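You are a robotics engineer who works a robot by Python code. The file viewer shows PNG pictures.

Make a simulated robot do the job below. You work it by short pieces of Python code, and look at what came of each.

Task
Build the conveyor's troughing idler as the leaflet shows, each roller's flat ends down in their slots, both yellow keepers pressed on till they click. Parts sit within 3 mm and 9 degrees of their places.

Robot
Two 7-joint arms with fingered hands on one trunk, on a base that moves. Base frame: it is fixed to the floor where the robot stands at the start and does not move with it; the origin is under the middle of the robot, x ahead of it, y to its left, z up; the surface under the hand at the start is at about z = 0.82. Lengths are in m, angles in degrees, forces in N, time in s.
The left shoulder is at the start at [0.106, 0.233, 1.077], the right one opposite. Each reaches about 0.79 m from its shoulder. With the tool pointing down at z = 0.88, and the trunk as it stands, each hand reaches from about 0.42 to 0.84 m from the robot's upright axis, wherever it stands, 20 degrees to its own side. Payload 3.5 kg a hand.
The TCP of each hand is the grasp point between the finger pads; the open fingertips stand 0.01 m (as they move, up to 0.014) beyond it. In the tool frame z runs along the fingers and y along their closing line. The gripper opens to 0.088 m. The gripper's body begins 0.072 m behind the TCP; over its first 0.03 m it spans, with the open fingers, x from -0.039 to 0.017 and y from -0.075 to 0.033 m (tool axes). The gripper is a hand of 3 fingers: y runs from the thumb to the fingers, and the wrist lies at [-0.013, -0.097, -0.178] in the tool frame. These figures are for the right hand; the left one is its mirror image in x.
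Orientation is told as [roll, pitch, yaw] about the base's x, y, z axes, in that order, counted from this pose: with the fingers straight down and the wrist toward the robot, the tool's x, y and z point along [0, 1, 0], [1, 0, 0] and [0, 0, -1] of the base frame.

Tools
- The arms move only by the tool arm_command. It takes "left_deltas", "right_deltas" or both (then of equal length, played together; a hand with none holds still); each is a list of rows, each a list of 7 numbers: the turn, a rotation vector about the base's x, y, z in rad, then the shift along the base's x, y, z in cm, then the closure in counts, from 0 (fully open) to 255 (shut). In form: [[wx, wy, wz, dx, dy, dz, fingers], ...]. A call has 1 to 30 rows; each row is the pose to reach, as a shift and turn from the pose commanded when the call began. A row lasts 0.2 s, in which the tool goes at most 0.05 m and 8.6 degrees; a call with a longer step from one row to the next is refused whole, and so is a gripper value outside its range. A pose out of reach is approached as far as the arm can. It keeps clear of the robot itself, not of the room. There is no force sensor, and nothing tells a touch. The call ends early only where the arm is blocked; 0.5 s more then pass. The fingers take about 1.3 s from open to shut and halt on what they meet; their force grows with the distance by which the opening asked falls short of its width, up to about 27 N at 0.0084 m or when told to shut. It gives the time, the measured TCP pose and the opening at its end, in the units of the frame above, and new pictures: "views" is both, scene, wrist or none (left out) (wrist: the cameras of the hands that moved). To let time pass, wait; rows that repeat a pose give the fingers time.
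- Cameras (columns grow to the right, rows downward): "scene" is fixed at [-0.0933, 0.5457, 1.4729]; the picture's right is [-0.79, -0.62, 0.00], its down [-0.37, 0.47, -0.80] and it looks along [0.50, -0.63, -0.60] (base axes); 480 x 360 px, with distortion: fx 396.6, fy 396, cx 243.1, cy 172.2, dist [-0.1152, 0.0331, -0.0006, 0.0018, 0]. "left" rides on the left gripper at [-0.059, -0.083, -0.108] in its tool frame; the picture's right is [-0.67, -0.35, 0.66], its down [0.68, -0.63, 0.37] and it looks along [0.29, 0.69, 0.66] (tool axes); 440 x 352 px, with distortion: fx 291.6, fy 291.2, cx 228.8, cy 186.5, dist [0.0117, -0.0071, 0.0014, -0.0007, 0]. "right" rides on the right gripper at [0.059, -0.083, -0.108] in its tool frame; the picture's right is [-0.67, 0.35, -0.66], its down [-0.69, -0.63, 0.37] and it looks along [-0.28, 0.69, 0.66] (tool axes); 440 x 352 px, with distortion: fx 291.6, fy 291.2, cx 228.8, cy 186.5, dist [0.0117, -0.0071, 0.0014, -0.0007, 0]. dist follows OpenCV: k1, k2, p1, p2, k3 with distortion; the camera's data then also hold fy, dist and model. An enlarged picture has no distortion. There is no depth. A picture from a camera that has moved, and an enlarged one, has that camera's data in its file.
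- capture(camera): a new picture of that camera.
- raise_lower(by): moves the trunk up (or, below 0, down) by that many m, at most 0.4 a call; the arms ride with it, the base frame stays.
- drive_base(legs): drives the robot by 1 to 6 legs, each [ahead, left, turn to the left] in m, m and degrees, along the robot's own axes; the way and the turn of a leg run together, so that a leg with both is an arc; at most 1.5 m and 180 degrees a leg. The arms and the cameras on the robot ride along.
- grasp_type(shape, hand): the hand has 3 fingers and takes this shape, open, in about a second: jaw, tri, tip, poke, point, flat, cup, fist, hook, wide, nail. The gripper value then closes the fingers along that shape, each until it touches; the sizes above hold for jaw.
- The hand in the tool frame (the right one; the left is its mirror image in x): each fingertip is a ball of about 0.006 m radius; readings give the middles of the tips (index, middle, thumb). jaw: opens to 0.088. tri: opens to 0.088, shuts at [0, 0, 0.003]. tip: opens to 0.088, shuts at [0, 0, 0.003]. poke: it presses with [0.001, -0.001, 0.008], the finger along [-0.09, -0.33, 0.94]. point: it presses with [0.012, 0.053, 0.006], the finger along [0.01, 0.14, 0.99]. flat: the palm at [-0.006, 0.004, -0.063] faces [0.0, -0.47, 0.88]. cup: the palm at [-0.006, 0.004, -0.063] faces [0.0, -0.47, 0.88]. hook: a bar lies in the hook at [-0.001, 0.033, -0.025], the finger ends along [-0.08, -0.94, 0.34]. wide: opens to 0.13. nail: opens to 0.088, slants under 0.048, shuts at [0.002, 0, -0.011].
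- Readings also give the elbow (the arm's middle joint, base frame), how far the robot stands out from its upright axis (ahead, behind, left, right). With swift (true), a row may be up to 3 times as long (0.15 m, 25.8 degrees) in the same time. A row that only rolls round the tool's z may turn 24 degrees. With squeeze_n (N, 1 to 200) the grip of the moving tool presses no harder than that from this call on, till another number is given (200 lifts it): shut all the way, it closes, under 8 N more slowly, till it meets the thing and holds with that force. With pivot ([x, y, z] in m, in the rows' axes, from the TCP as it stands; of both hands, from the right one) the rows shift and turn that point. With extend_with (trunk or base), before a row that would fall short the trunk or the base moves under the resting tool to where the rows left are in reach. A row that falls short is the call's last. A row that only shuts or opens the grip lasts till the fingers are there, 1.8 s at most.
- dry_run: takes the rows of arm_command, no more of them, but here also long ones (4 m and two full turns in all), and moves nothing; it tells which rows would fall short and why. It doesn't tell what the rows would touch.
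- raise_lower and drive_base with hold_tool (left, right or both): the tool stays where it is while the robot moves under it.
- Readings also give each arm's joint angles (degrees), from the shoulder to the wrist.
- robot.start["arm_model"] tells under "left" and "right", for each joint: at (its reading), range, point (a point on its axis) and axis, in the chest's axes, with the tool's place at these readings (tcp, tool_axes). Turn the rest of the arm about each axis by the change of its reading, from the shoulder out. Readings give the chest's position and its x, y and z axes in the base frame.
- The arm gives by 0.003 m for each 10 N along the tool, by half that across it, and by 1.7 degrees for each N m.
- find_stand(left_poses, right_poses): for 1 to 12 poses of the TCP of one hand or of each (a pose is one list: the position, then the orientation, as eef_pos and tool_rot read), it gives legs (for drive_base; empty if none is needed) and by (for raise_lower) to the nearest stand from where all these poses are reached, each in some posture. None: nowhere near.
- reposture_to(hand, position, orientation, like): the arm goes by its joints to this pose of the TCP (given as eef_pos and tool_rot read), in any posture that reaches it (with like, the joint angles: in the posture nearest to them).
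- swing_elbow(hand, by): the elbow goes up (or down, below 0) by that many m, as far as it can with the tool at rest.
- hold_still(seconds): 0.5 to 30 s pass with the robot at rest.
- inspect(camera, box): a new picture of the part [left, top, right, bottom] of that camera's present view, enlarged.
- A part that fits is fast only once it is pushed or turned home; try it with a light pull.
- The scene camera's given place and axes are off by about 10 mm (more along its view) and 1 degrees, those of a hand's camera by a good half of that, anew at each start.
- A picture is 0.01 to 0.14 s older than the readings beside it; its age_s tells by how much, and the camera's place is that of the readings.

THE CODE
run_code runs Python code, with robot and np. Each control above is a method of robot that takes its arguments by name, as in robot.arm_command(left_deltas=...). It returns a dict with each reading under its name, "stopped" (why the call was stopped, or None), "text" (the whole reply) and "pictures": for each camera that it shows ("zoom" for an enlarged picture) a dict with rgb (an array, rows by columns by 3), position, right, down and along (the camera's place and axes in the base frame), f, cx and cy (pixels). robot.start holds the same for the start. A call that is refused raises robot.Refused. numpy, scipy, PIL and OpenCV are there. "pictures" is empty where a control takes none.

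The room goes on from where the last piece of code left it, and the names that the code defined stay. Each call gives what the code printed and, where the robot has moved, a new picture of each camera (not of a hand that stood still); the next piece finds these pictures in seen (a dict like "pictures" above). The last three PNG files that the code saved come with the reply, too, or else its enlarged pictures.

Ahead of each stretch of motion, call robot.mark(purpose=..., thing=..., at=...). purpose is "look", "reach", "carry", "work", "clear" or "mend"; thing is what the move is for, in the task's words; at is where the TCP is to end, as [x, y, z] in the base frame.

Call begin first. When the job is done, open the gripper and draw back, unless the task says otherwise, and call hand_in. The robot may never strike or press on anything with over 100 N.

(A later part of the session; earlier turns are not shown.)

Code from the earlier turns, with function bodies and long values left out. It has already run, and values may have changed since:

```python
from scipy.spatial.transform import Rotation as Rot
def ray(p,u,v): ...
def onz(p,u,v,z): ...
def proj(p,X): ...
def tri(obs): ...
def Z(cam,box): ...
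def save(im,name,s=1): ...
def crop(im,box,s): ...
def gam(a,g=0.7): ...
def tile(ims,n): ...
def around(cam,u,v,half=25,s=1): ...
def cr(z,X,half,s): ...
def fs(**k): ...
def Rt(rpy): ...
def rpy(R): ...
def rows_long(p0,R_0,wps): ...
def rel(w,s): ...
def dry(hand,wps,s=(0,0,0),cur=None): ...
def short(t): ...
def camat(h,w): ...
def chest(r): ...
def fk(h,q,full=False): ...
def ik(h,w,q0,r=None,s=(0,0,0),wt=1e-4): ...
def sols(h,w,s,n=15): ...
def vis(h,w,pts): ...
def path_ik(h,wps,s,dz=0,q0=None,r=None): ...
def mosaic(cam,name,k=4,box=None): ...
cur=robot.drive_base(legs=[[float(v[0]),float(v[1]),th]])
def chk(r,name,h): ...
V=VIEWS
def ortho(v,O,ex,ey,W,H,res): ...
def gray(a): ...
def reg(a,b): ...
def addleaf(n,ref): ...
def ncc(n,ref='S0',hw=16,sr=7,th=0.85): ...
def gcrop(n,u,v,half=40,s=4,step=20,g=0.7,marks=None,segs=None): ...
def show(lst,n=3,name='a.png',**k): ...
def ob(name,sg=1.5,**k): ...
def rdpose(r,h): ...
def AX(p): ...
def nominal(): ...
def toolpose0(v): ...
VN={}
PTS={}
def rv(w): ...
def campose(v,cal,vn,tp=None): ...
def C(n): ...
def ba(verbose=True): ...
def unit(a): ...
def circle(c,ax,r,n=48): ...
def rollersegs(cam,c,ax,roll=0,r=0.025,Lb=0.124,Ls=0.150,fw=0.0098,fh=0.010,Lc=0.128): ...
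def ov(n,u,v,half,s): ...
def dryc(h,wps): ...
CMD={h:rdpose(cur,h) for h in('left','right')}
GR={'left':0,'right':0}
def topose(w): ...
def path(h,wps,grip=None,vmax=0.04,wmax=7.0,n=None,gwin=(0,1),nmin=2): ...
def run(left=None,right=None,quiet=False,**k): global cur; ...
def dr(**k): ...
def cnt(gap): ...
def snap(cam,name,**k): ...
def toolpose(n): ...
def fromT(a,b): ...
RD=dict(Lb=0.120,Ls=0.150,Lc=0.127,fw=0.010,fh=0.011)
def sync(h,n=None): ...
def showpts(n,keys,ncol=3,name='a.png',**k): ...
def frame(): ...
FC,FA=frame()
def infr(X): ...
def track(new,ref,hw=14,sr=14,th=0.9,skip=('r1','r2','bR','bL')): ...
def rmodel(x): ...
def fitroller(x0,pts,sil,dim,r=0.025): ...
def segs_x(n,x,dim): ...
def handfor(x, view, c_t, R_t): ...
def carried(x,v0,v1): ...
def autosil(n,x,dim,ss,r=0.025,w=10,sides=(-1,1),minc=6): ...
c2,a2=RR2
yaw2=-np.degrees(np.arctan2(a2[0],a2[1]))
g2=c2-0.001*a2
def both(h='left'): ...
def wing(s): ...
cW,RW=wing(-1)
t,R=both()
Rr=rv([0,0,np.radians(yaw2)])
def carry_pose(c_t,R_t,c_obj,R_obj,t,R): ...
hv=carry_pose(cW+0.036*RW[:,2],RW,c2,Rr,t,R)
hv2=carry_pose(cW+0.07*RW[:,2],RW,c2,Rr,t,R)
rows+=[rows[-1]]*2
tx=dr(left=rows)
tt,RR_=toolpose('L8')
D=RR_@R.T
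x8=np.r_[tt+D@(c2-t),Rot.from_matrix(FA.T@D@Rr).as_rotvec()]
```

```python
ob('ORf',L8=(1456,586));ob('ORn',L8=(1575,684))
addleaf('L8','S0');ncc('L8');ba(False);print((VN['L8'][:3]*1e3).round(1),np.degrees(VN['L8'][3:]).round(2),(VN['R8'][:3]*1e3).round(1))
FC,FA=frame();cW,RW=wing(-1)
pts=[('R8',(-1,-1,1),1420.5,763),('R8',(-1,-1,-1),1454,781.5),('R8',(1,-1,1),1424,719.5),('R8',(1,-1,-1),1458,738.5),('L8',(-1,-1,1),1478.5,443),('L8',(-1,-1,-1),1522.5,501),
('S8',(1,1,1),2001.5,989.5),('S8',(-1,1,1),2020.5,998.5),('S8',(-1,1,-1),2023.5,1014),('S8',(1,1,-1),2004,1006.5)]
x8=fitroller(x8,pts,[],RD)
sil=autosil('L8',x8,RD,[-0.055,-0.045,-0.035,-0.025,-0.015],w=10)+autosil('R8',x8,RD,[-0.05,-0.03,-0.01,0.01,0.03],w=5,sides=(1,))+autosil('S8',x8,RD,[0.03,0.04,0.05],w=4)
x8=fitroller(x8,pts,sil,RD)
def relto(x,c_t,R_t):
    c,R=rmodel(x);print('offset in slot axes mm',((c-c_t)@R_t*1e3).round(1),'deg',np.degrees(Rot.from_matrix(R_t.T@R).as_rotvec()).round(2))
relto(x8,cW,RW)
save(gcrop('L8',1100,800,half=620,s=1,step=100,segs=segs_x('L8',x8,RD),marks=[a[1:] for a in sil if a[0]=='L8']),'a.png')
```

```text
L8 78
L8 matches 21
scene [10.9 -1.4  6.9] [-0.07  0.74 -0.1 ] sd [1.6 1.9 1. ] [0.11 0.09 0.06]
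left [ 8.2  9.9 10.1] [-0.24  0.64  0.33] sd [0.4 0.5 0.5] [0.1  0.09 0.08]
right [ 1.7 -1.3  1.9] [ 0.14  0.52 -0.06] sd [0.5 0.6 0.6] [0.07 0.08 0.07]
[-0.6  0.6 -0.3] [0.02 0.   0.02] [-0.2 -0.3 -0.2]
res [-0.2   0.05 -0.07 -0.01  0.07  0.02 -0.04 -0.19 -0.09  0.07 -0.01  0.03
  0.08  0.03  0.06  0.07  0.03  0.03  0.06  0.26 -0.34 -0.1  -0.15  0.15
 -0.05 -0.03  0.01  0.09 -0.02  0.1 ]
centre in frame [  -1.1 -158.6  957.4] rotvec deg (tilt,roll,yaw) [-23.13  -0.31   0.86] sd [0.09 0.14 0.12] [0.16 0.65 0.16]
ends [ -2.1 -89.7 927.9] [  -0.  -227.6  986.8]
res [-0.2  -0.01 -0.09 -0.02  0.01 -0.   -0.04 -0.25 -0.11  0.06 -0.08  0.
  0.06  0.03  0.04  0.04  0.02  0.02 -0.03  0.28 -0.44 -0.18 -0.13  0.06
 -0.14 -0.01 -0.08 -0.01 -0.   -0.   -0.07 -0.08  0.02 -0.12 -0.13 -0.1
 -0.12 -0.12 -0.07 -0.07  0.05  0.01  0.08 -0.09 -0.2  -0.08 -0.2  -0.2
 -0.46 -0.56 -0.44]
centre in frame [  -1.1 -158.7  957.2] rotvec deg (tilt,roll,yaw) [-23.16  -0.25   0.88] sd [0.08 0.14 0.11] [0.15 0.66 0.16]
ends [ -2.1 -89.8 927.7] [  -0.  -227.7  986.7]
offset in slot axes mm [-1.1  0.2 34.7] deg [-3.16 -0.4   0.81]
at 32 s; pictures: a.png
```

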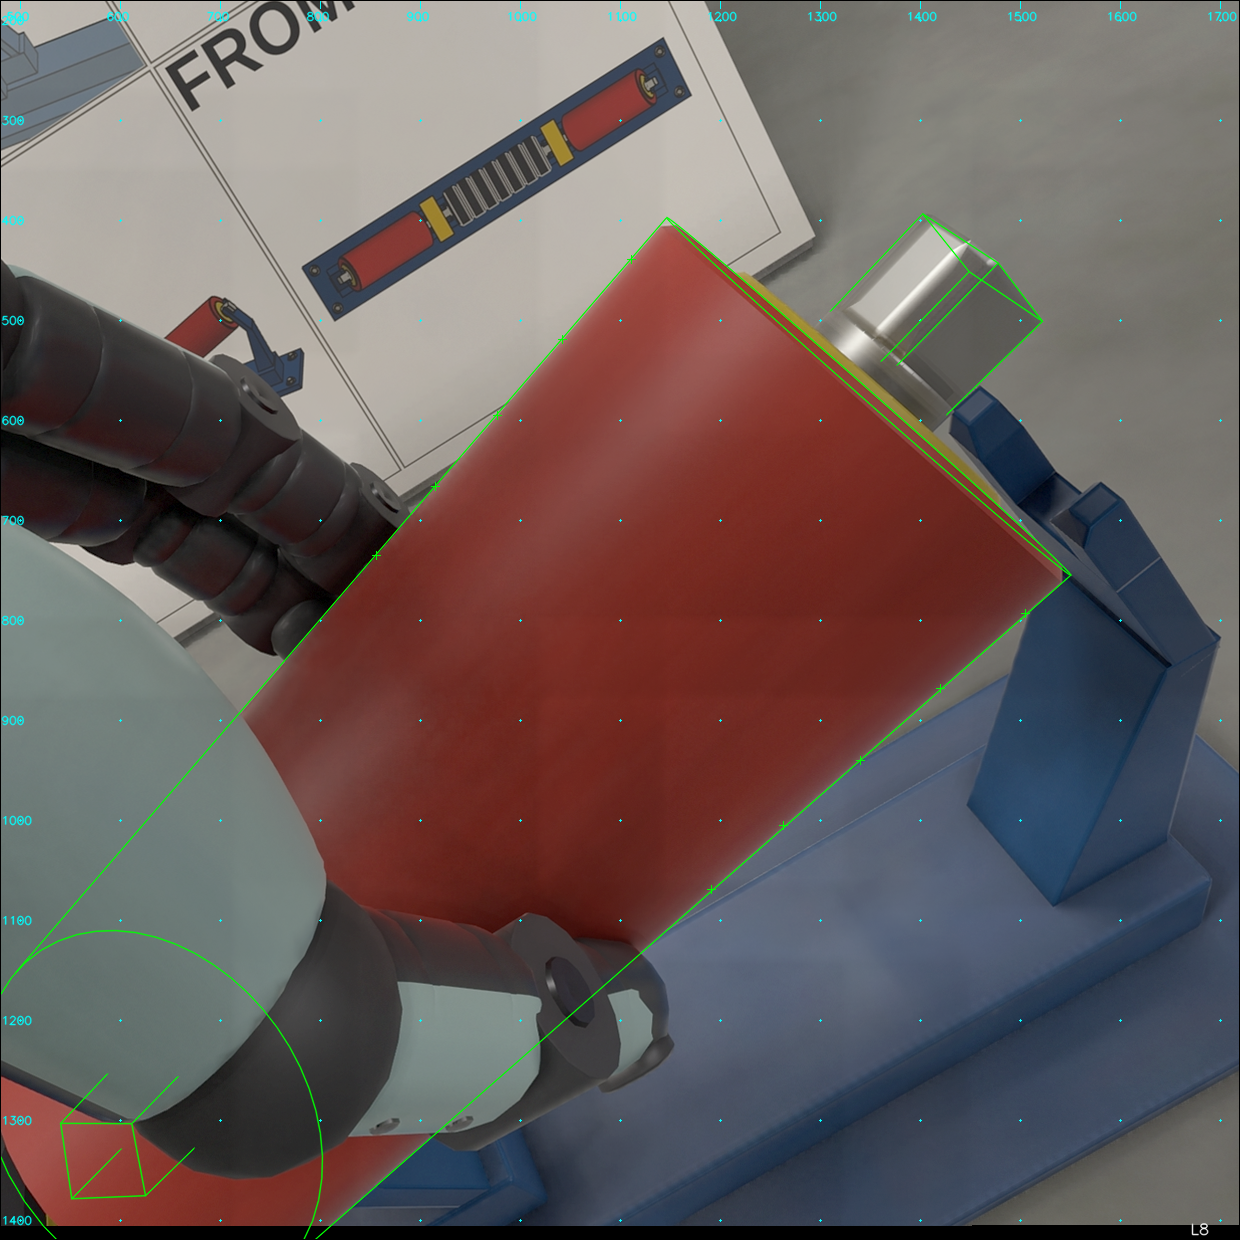

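```python
sync('left','L8')
w1=handfor(x8,'L8',cW+0.020*RW[:,2],RW);w2=handfor(x8,'L8',cW-0.0015*RW[:,2],RW)
rows=path('left',[w1,w2],vmax=0.007,wmax=2);rows+=[rows[-1]]
tx=dr(left=rows);print(len(rows),tx)
if 'every row' in tx:
    run(rows)
    snap('left','L9',box=[200,40,440,280]);snap('right','R9',k=6,box=[150,90,290,180]);snap('scene','S9',k=6,box=[280,100,355,165])
    x9=carried(x8,'L8','L9');relto(x9,cW,RW)
    xsR=np.r_[cW,np.radians(-20),0,0]
    save(gcrop('L9',1350,620,half=400,s=1.3,step=100,segs=segs_x('L9',xsR,RD)),'a.png');save(gcrop('R9',1320,830,half=280,s=2,step=50,segs=segs_x('R9',xsR,RD)),'b.png')
    save(gcrop('S9',2090,950,half=170,s=3.2,step=50,segs=segs_x('S9',xsR,RD)),'c.png')
```

```text
9 every row is in reach
left fingertips at the last pose, as now bent (base frame): [[0.335, -0.354, 0.924], [0.336, -0.341, 0.92], [0.28, -0.348, 0.923]]
left pos [ 0.3086 -0.3473  0.9259] rot [-16.9, 0.3, -2.1] gap 0.0365 meas-cmd mm [-1.   0.9  1.6] deg [-0.13  0.16 -0.16] q [111.0, 11.7, -74.3, 98.9, 90.8, -111.4, 158.4]
time 33.4 stopped None
offset in slot axes mm [-1.   0.2  0. ] deg [-0.17  0.22  0.02]
at 33 s; pictures: scene, left, a.png, b.png, c.png
```

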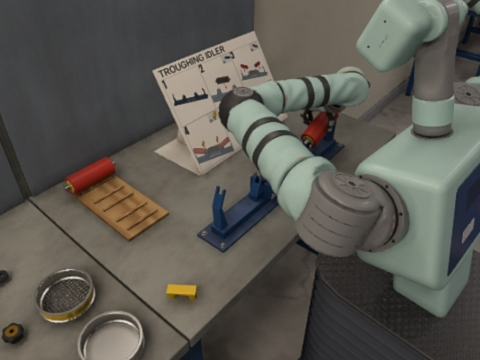

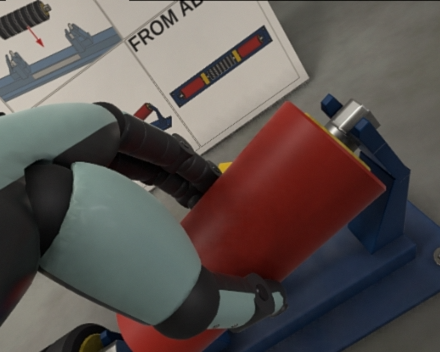

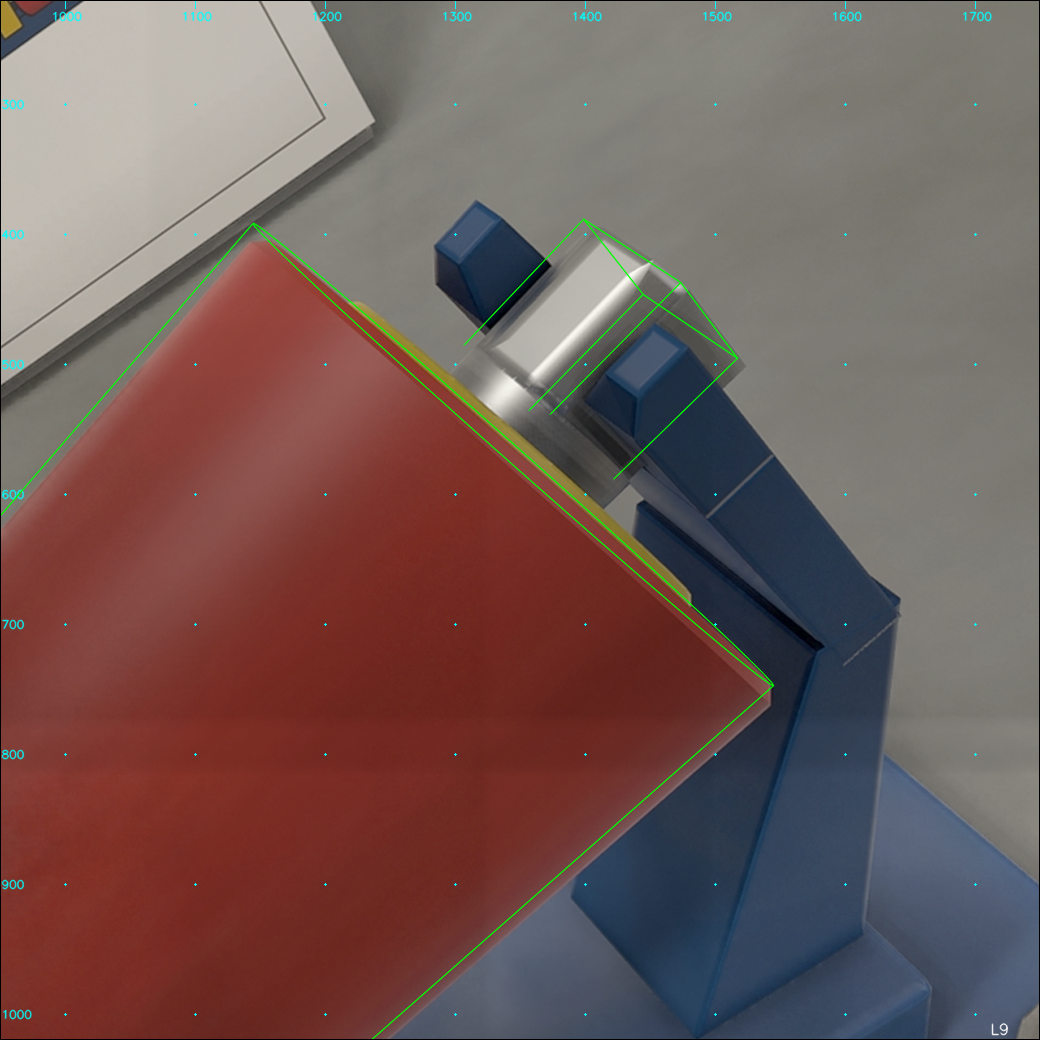

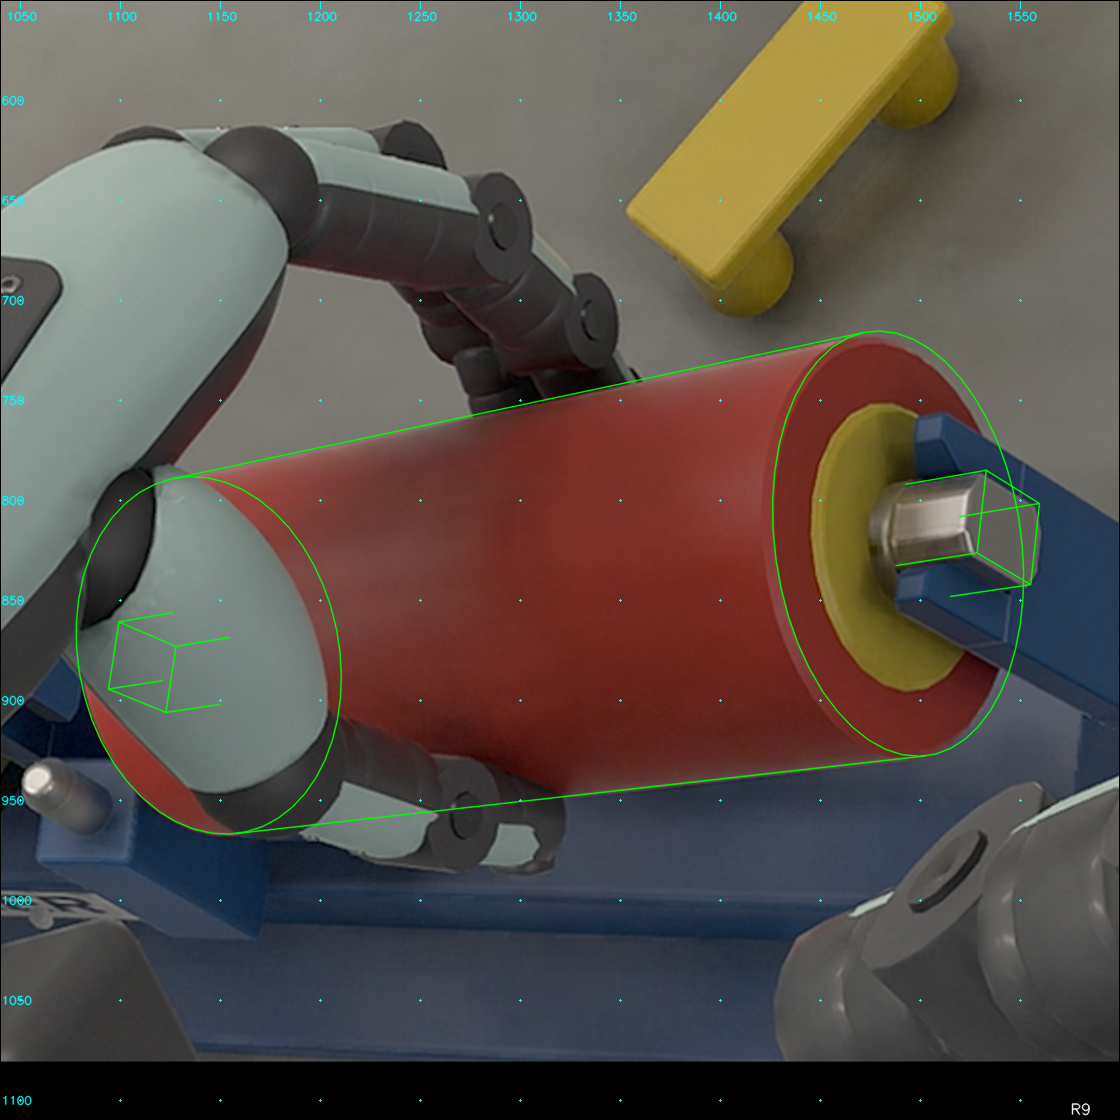

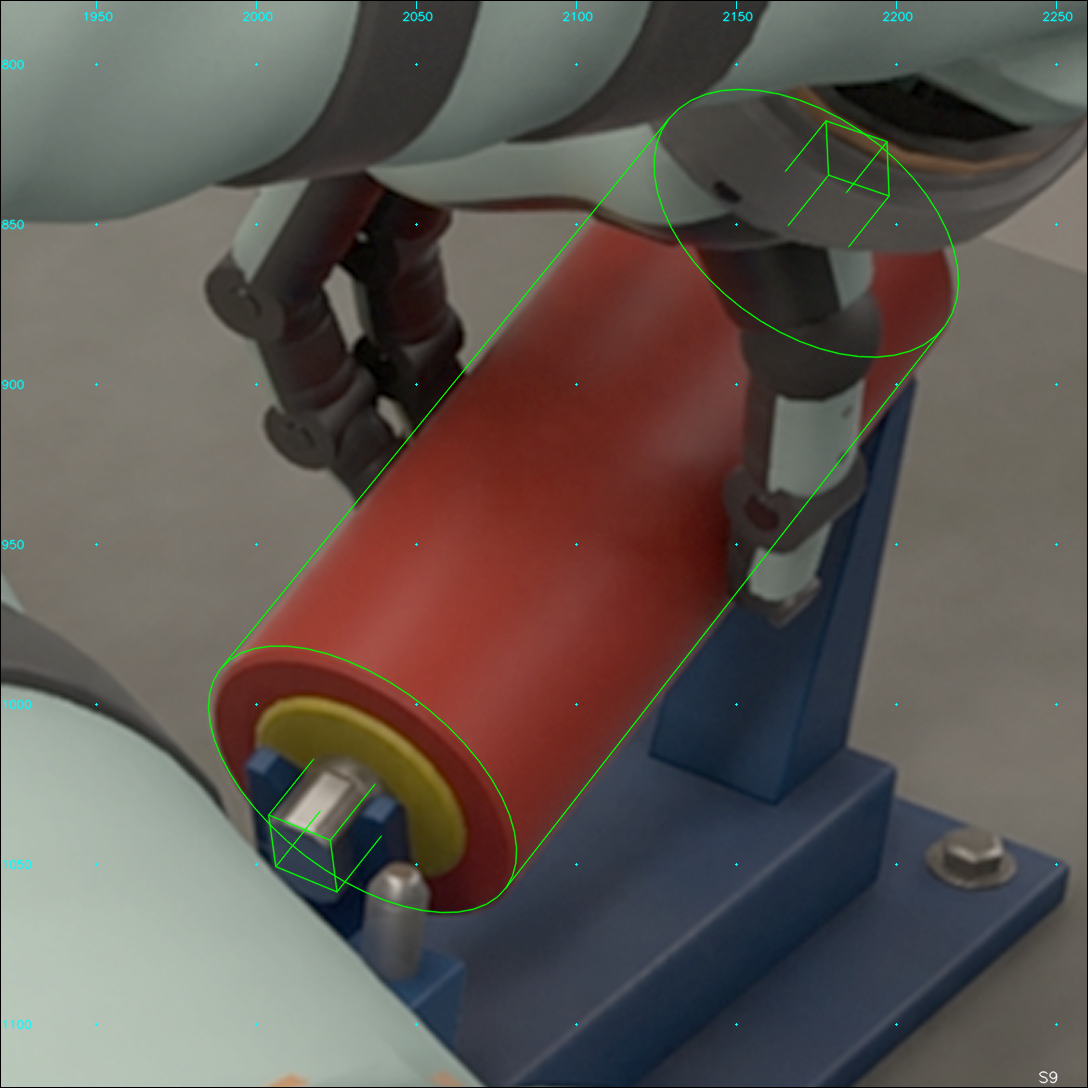

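```python
print('wall',onz(C('L0'),655/.6,410/.6,0.822),onz(C('L0'),1050/.6,35/.6,0.822),'leaflet TL',tri([(C('R0'),431/.6,143/.6),(C('S0'),436/.6,238/.6)])[0])
RR1=fromT(PTS['r1LT']*[1,1,0]+[0,0,0.861],PTS['r1RT']*[1,1,0]+[0,0,0.861]);c1,a1=RR1;yaw1=-np.degrees(np.arctan2(a1[0],a1[1]));g1=c1-0.0005*a1;print(g1,yaw1)
p,R=CMD['left']
GR['left']=cnt(0.072)
rows=path('left',[(p+0.045*RW[:,2],R),[0.35,-0.24,1.01,-11,0,-2],[0.50,0.03,1.01,-2,0,yaw1],[0.66,0.128,0.97,0,0,yaw1],[g1[0],g1[1],0.91,0,0,yaw1],[g1[0],g1[1],0.8535,0,0,yaw1]],vmax=0.043)
rows+=[rows[-1]]
tx=dr(left=rows);print(len(rows),tx)
```

```text
wall [0.7843 0.261  0.822 ] [ 0.7752 -0.0701  0.822 ] leaflet TL [ 0.6521 -0.0725  1.0852]
[0.6997 0.1366 0.8555] -2.709136256618976
26 every row is in reach
left fingertips at the last pose, as now bent (base frame): [[0.726, 0.131, 0.851], [0.727, 0.145, 0.851], [0.67, 0.138, 0.852]]
at 33 s; pictures: scene
```

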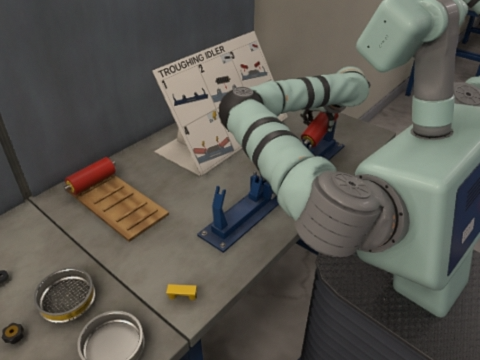

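```python
robot.mark(purpose='clear',thing='first red wing roller',at=[float(a) for a in p+0.045*RW[:,2]])
run([[0,0,0,0,0,0,cnt(0.072)]])
robot.mark(purpose='reach',thing='second red wing roller',at=[float(g1[0]),float(g1[1]),0.855])
run(rows);print(both()[0])
snap('left','L10',box=[220,60,440,260]);snap('right','R10',k=6,box=[0,90,290,180]);track('R10','R2')
save(gcrop('L10',1350,620,half=400,s=1.3,step=100,segs=rollersegs(C('L10'),*RR1,**RD)),'a.png');save(gcrop('R10',1300,830,half=280,s=2,step=50,segs=segs_x('R10',xsR,RD)),'b.png')
```

```text
left pos [ 0.3089 -0.3478  0.9261] rot [-16.9, 0.5, -1.8] gap 0.0736 meas-cmd mm [-0.7  0.4  1.8] deg [-0.12  0.36  0.14] q [111.0, 11.6, -74.2, 98.7, 90.7, -111.3, 158.2]
time 34.8 stopped None
left pos [0.6997 0.1396 0.8548] rot [0.0, 0.4, -2.8] gap 0.0733 meas-cmd mm [0.  3.  1.3] deg [ 0.02  0.4  -0.09] q [78.5, 49.4, -42.9, 49.7, 77.4, -71.8, 39.1]
time 40.6 stopped None
[0.6992 0.1391 0.8549]
tracked 15
at 41 s; pictures: scene, left, a.png, b.png
```

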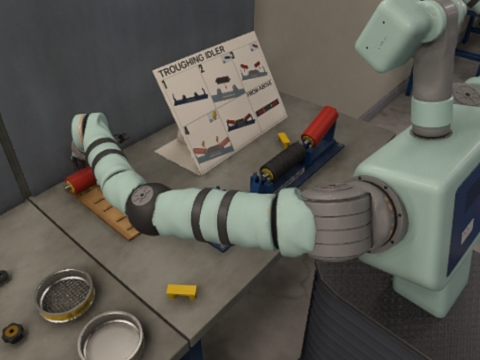

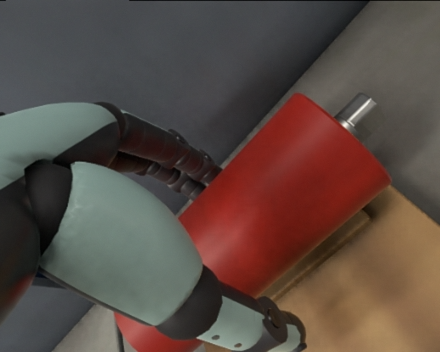

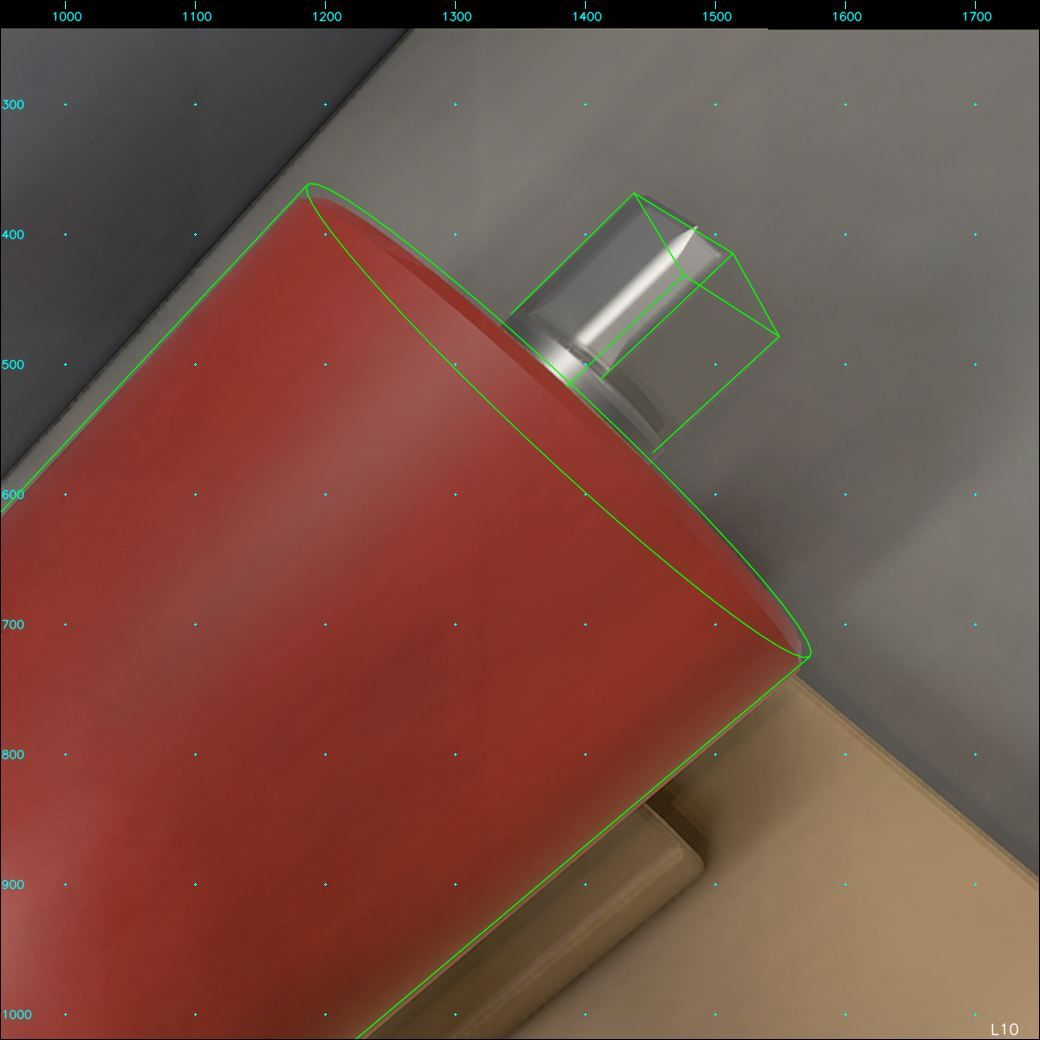

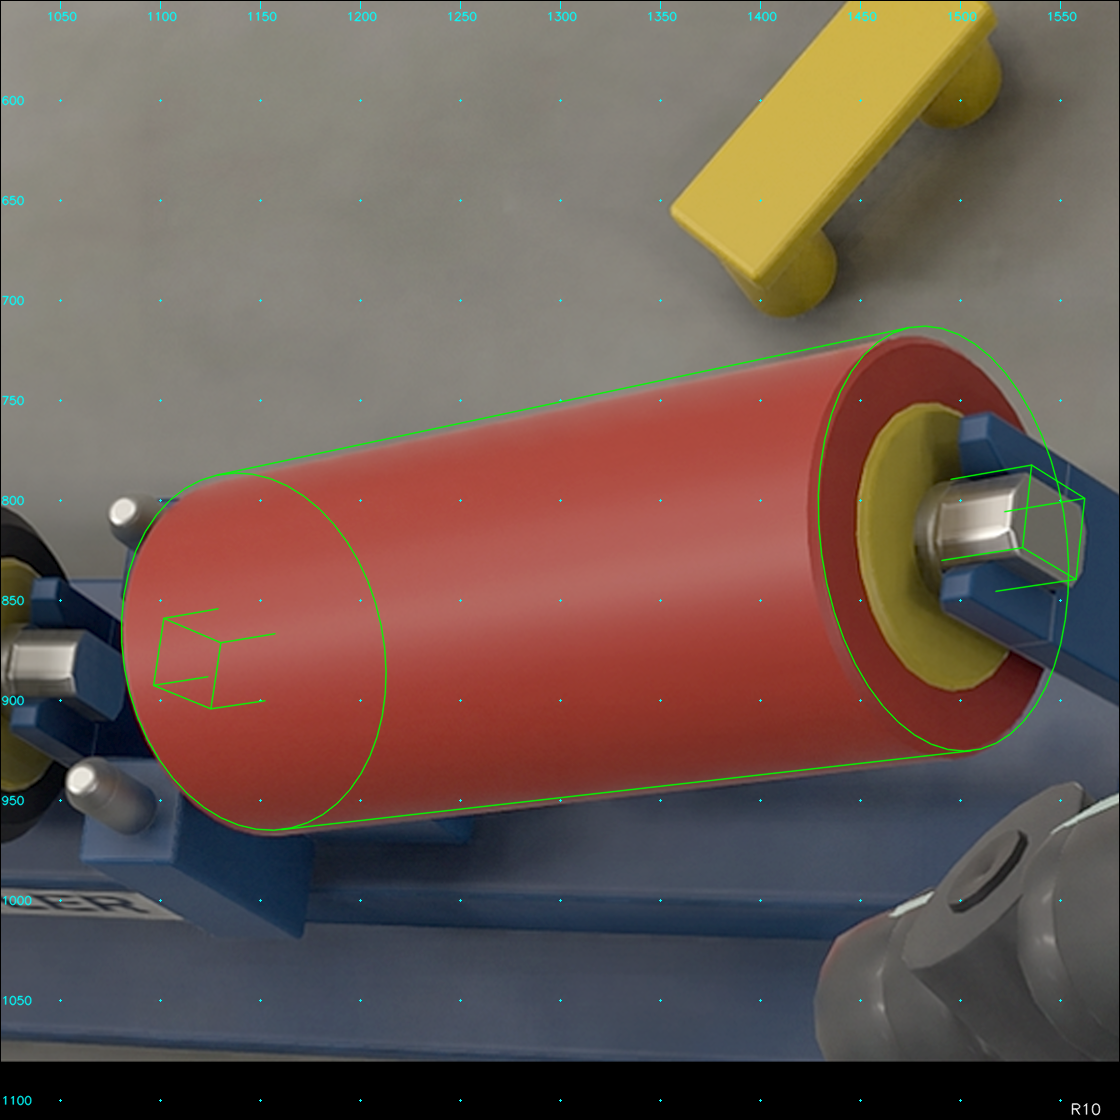

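```python
CMD['left']=both()
rows=path('left',[[g1[0],g1[1],0.8552,0,0,yaw1]],grip=cnt(0.058),n=2)
rows+=[rows[-1][:6]+[255]]
run(rows);print(cur['left_fingertips'])
cL,RL=wing(1)
t,R=both();Rr=rv([0,0,np.radians(yaw1)]);print(t)
hv=carry_pose(cL+0.036*RL[:,2],RL,c1,Rr,t,R);hv2=carry_pose(cL+0.072*RL[:,2],RL,c1,Rr,t,R);print(hv[0],rpy(hv[1]))
rows=path('left',[[g1[0],g1[1],0.895,0,0,yaw1],[0.62,0.12,0.985,3,0,-2.5],[0.40,0.01,1.02,16,0,-2],hv2,hv],vmax=0.04)
rows+=[rows[-1]]*2
tx=dr(left=rows);print(len(rows),tx)
if 'every row' in tx and 0.03<cur['left_finger_gap']<0.053:
    robot.mark(purpose='carry',thing='second red wing roller',at=[float(a) for a in cL])
    run(rows);print(cur['left_fingertips'])
```

```text
left pos [0.7002 0.1344 0.8543] rot [0.0, 0.1, -2.6] gap 0.0387 meas-cmd mm [ 0.5 -2.2 -0.9] deg [0.   0.1  0.11] q [78.3, 49.2, -43.1, 50.7, 76.5, -71.7, 40.7]
time 42.8 stopped None
[[-0.0047, 0.0283, 0.0028], [0.0093, 0.0279, 0.0029], [-0.0004, -0.0277, 0.0016]]
[0.6999 0.1342 0.8539]
[ 0.319  -0.0192  0.9561] [20.0294  0.0008 -1.702 ]
21 every row is in reach
left fingertips at the last pose, as now bent (base frame): [[0.347, -0.026, 0.951], [0.347, -0.013, 0.956], [0.291, -0.02, 0.954]]
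left pos [ 0.3179 -0.0233  0.9563] rot [19.7, -0.1, -1.5] gap 0.0375 meas-cmd mm [-1.1 -4.1  0.2] deg [-0.33 -0.09  0.2 ] q [122.5, 55.3, -85.8, 140.6, 127.6, -131.3, 156.1]
time 47.1 stopped None
[[-0.0057, 0.0265, 0.0032], [0.0093, 0.0279, 0.0029], [-0.0004, -0.0277, 0.0016]]
at 47 s; pictures: scene, left
```

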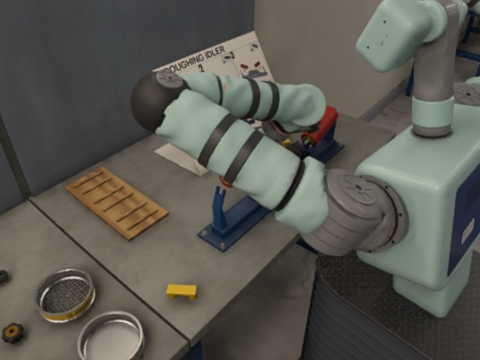

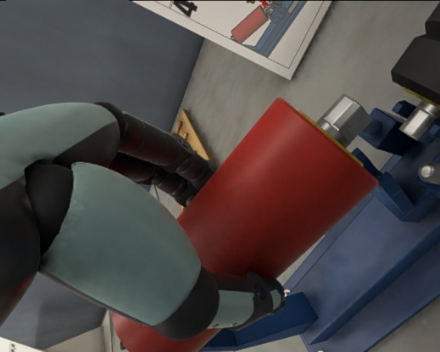

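```python
snap('left','L11',box=[100,0,440,352]);snap('right','R11',k=6,box=[0,90,200,190]);snap('scene','S11',k=6,box=[190,150,270,225])
track('R11','R2')
tt,RR_=toolpose('L11')
D=RR_@R.T;x11=np.r_[tt+D@(c1-t),Rot.from_matrix(FA.T@D@Rr).as_rotvec()];relto(x11,cL,RL)
save(gcrop('L11',1140,700,half=620,s=1,step=100,segs=segs_x('L11',x11,RD)),'a.png');save(gcrop('R11',380,820,half=300,s=1.8,step=50,segs=segs_x('R11',x11,RD)),'b.png')
save(gcrop('S11',1560,1290,half=150,s=3.2,step=50,segs=segs_x('S11',x11,RD)),'c.png')
```

```text
tracked 4
offset in slot axes mm [-0.  -3.2 36.8] deg [-0.26 -0.04  0.17]
at 47 s; pictures: a.png, b.png, c.png
```

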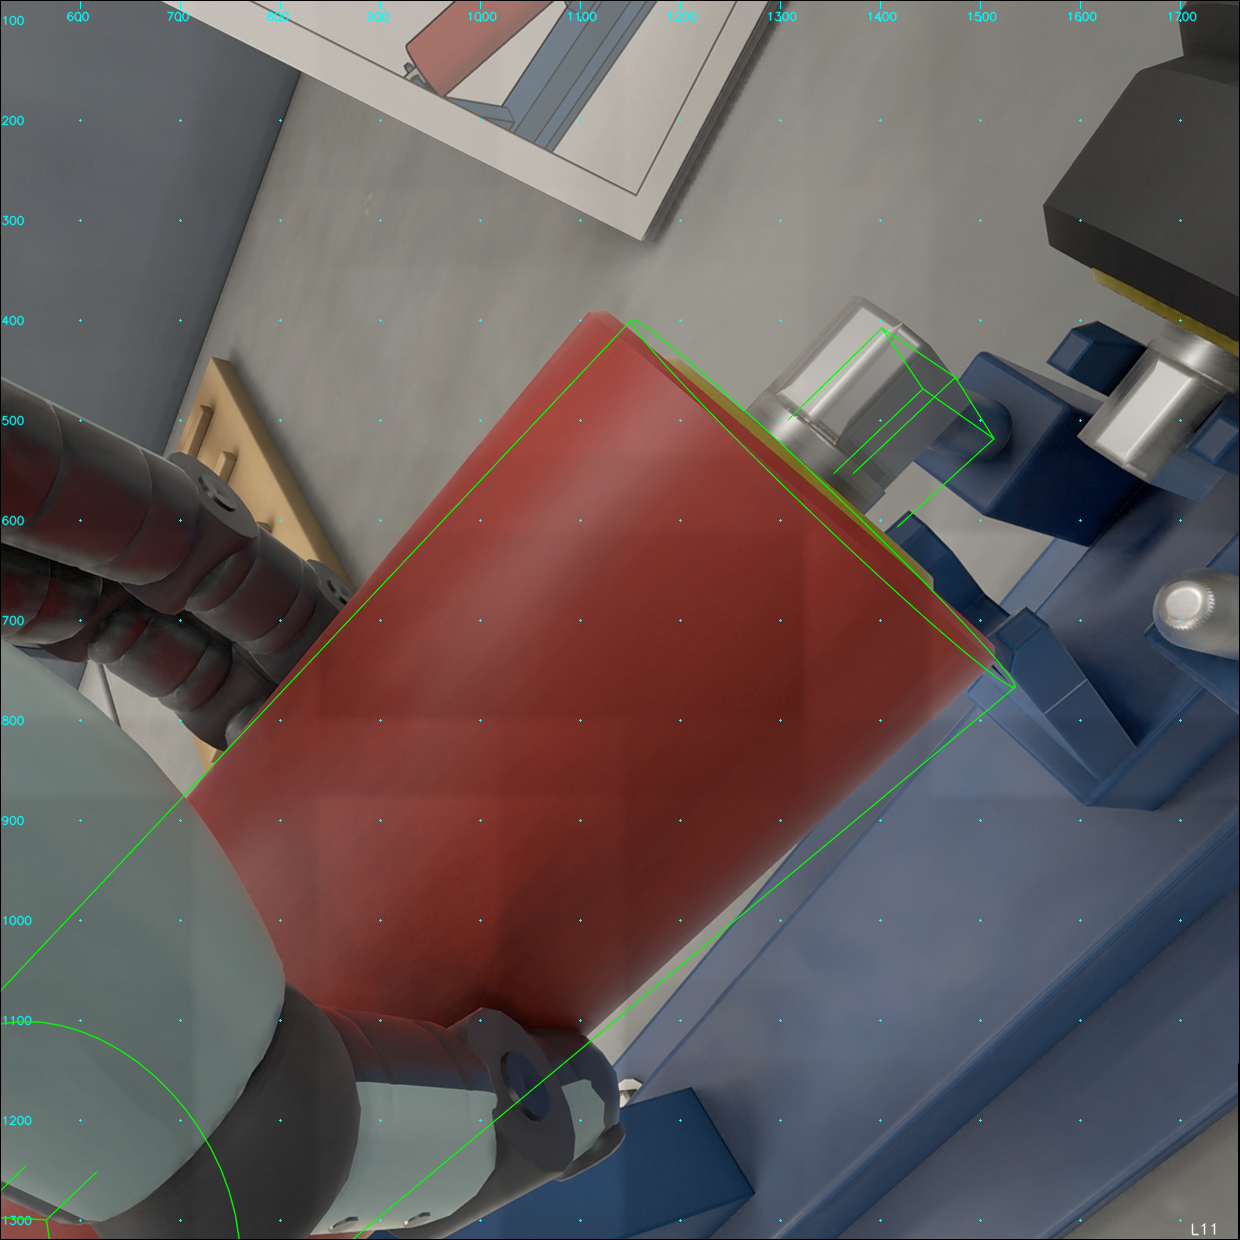

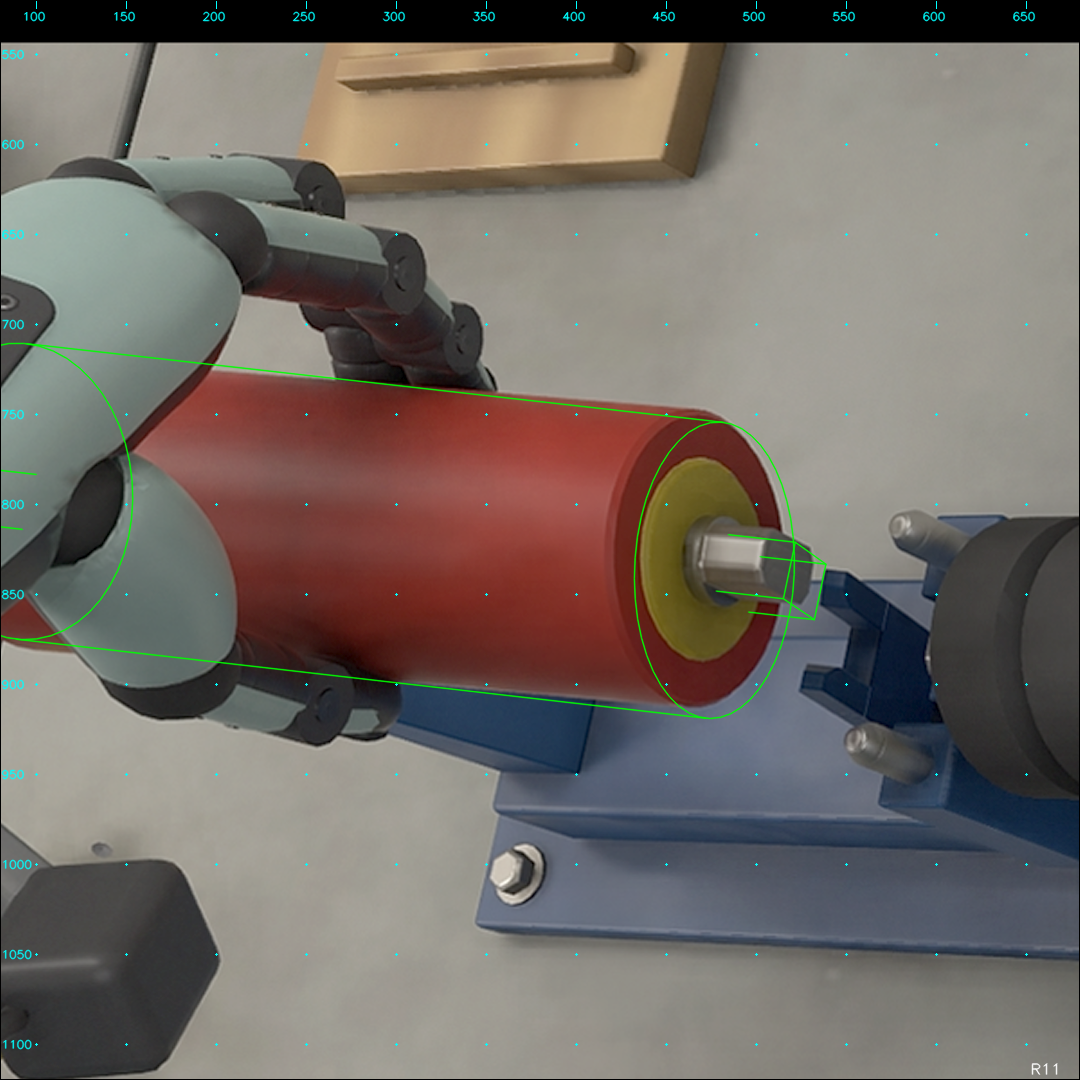

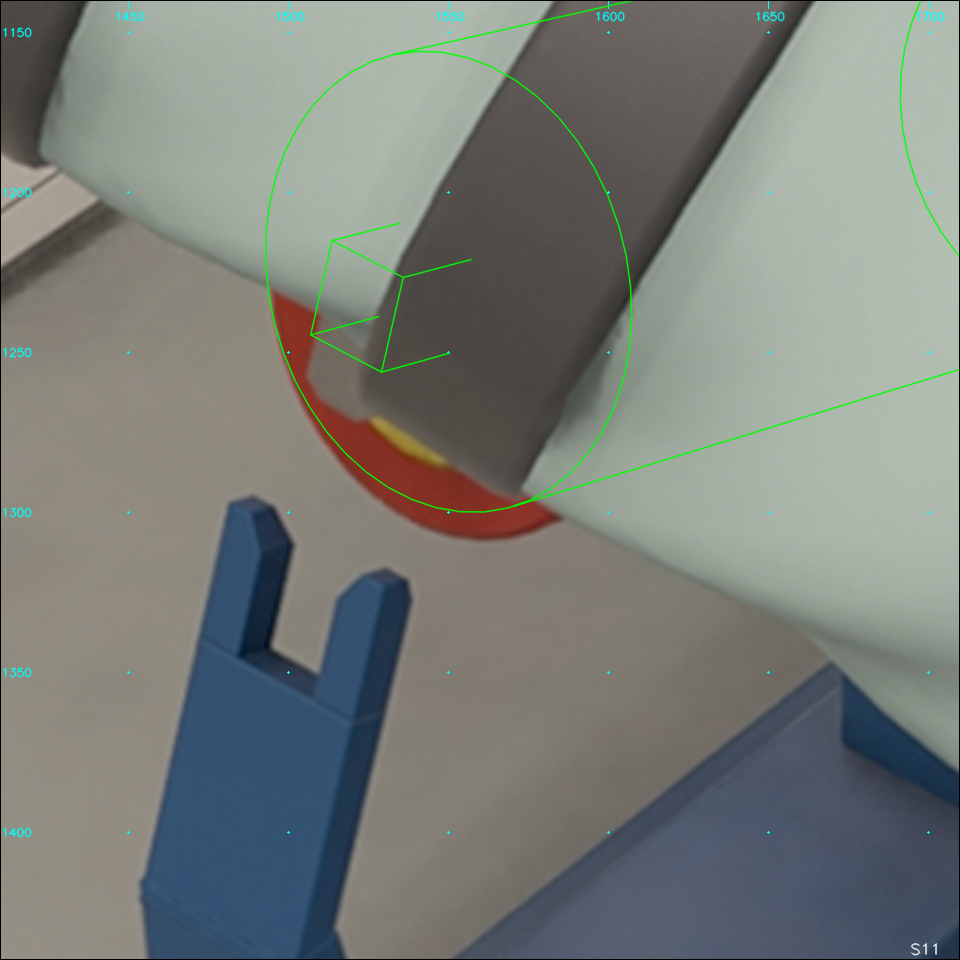

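```python
mk=proj(C('L11'),np.array([PTS[k] for k in ('CLf','CLn','PLn','WLf','WLn')]))
save(tile([gcrop('R11',510,835,half=30,s=10,g=0.6,step=10),gcrop('L11',1420,450,half=100,s=3,step=40),gcrop('S11',1520,1258,half=30,s=10,g=0.6,step=10),gcrop('L11',1660,480,half=100,s=3,g=0.5,marks=mk),gcrop('L11',1490,660,half=100,s=3,g=0.5,marks=mk),gcrop('L11',1700,690,half=50,s=6,g=0.7,marks=mk)],3),'a.png')
```

```text
at 47 s; pictures: a.png
```

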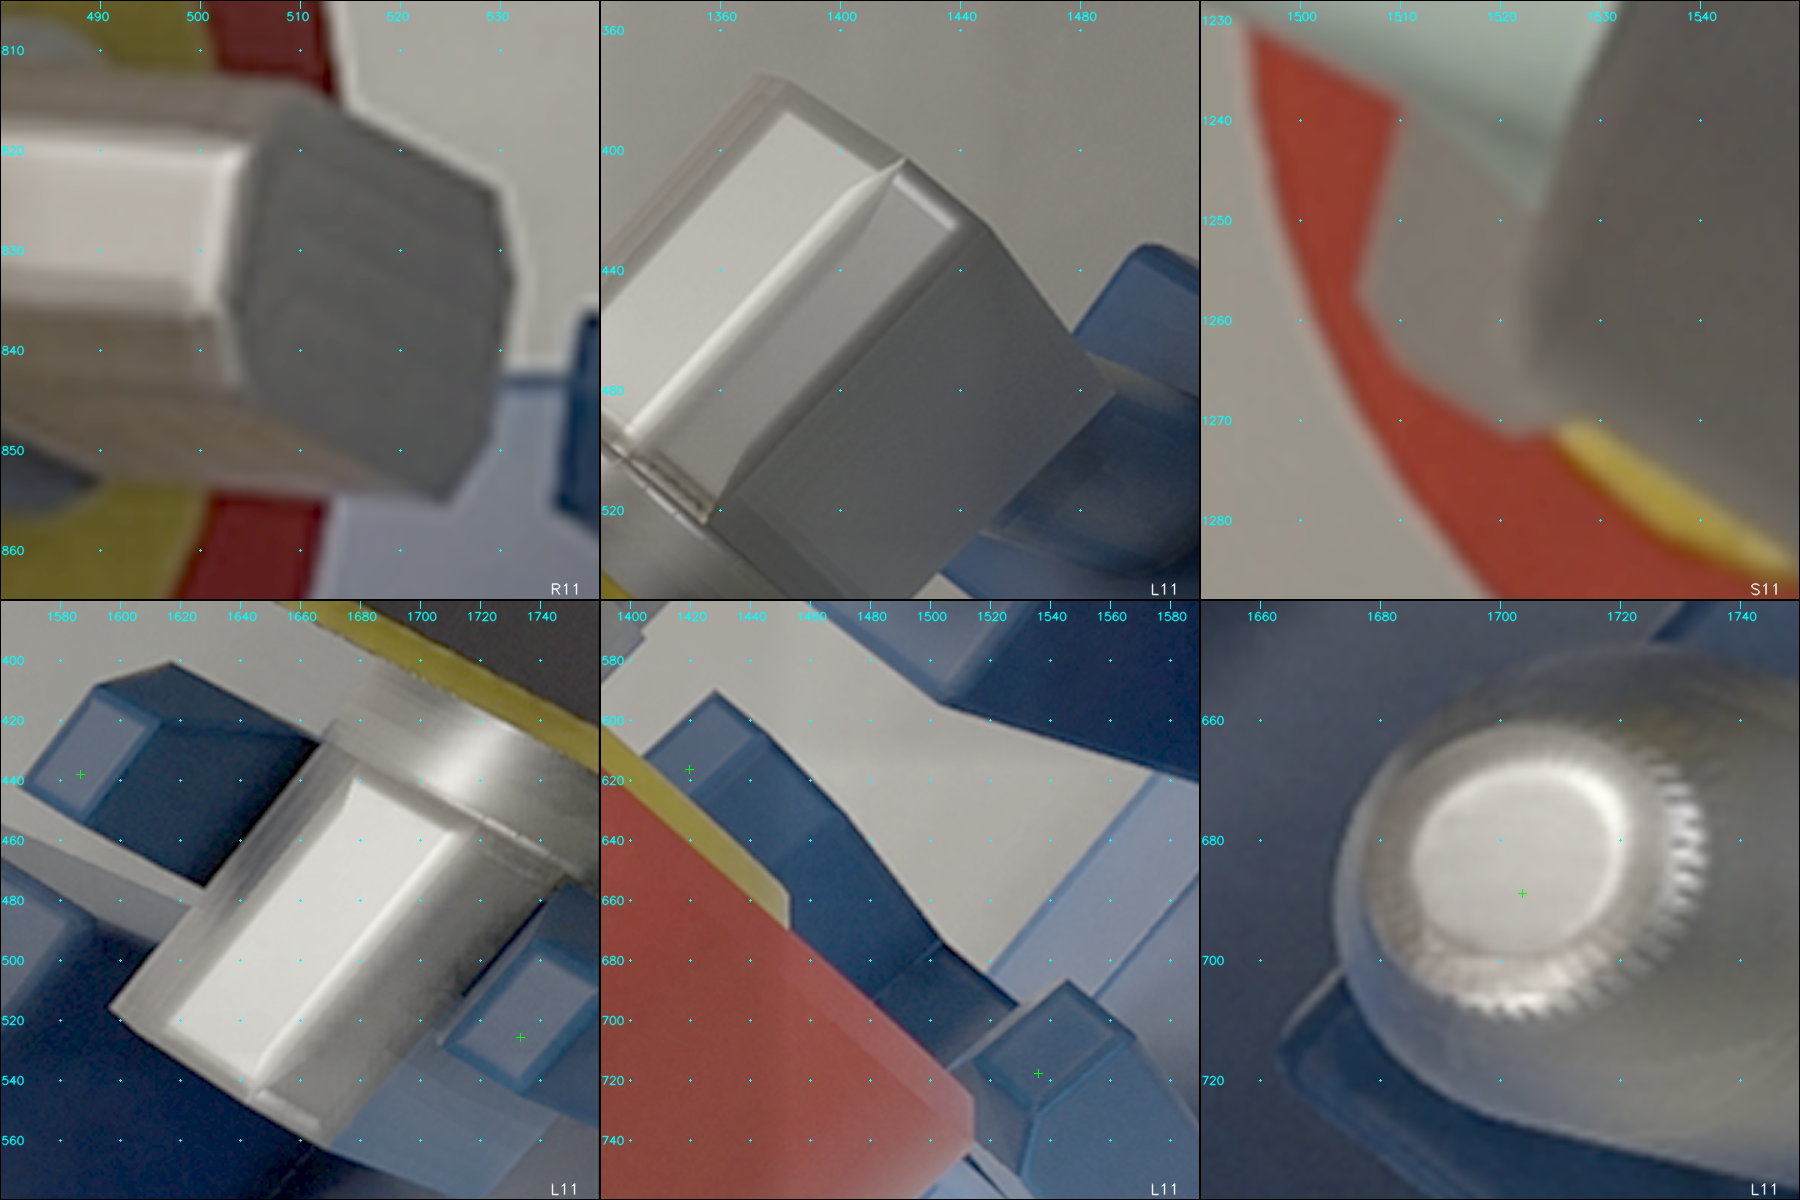

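```python
ob('CLf',L11=(1590.5,431.5));ob('CLn',L11=(1736,517.5));ob('WLn',L11=(1540,708));ob('WLf',L11=(1424,609.5),sg=3);ob('PLn',L11=(1703,683))
ba(False);print((VN['L11'][:3]*1e3).round(1),np.degrees(VN['L11'][3:]).round(2),(VN['R11'][:3]*1e3).round(1))
FC,FA=frame();cL,RL=wing(1)
pts=[('R11',(-1,-1,1),504.5,845.5),('R11',(-1,-1,-1),524.5,855),('R11',(1,-1,1),509.5,813.5),('R11',(1,-1,-1),530,823.5),('L11',(-1,-1,1),1449,424),('L11',(-1,-1,-1),1492,480.5),('S11',(1,1,-1),1505.3,1257.5)]
x11=fitroller(x11,pts,[],RD)
sil=autosil('L11',x11,RD,[-0.055,-0.045,-0.035,-0.025,-0.015],w=12)+autosil('R11',x11,RD,[-0.05,-0.03,-0.01,0.01,0.03],w=5,sides=(1,))
x11=fitroller(x11,pts,sil,RD);relto(x11,cL,RL)
save(gcrop('L11',1100,800,half=620,s=1,step=100,segs=segs_x('L11',x11,RD),marks=[a[1:] for a in sil if a[0]=='L11']),'a.png')
sync('left','L11')
w1=handfor(x11,'L11',cL+0.020*RL[:,2],RL);w2=handfor(x11,'L11',cL-0.0015*RL[:,2],RL)
rows=path('left',[w1,w2],vmax=0.007,wmax=2);rows+=[rows[-1]]
tx=dr(left=rows);print(len(rows),tx,w2[0],rpy(w2[1]))
```

```text
scene [11.1 -1.2  7. ] [-0.06  0.73 -0.1 ] sd [1.5 1.8 1. ] [0.1  0.09 0.06]
left [ 8.3  9.9 10. ] [-0.22  0.65  0.32] sd [0.4 0.5 0.5] [0.09 0.08 0.08]
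right [ 1.8 -1.1  2. ] [ 0.16  0.55 -0.08] sd [0.5 0.6 0.5] [0.07 0.08 0.06]
[-0.3  0.5  0. ] [ 0.01  0.   -0.  ] [ 0.  -0.2 -0.1]
res [ 0.01 -0.    0.   -0.07 -0.02 -0.06  0.11 -0.04  0.01 -0.04  0.07  0.06
 -0.07  0.02 -0.05  0.06 -0.03  0.04  0.    0.   -0.  ]
centre in frame [  0.1 155.4 957.9] rotvec deg (tilt,roll,yaw) [16.07 -3.9   0.32] sd [0.14 0.13 0.14] [0.15 0.83 0.15]
ends [ -1.  227.5 978.6] [  1.3  83.3 937.1]
res [-0.01  0.    0.   -0.06 -0.03 -0.05  0.1  -0.02  0.02 -0.03  0.08  0.07
 -0.08  0.02 -0.06  0.07 -0.02  0.05 -0.06 -0.03 -0.03 -0.01 -0.06  0.09
 -0.03 -0.04  0.01  0.01 -0.01 -0.03  0.05 -0.06 -0.04  0.05  0.06 -0.23]
centre in frame [  0.1 155.4 957.9] rotvec deg (tilt,roll,yaw) [16.07 -4.02  0.35] sd [0.1  0.11 0.12] [0.14 0.8  0.15]
ends [ -1.1 227.5 978.6] [  1.3  83.4 937.1]
offset in slot axes mm [ 0.1 -3.  36.4] deg [-3.92 -3.89  1.04]
10 every row is in reach
left fingertips at the last pose, as now bent (base frame): [[0.346, -0.009, 0.914], [0.347, 0.004, 0.92], [0.291, -0.004, 0.921]] [ 0.3189 -0.0061  0.9211] [23.7319  3.8814 -1.0711]
at 47 s; pictures: scene, a.png
```

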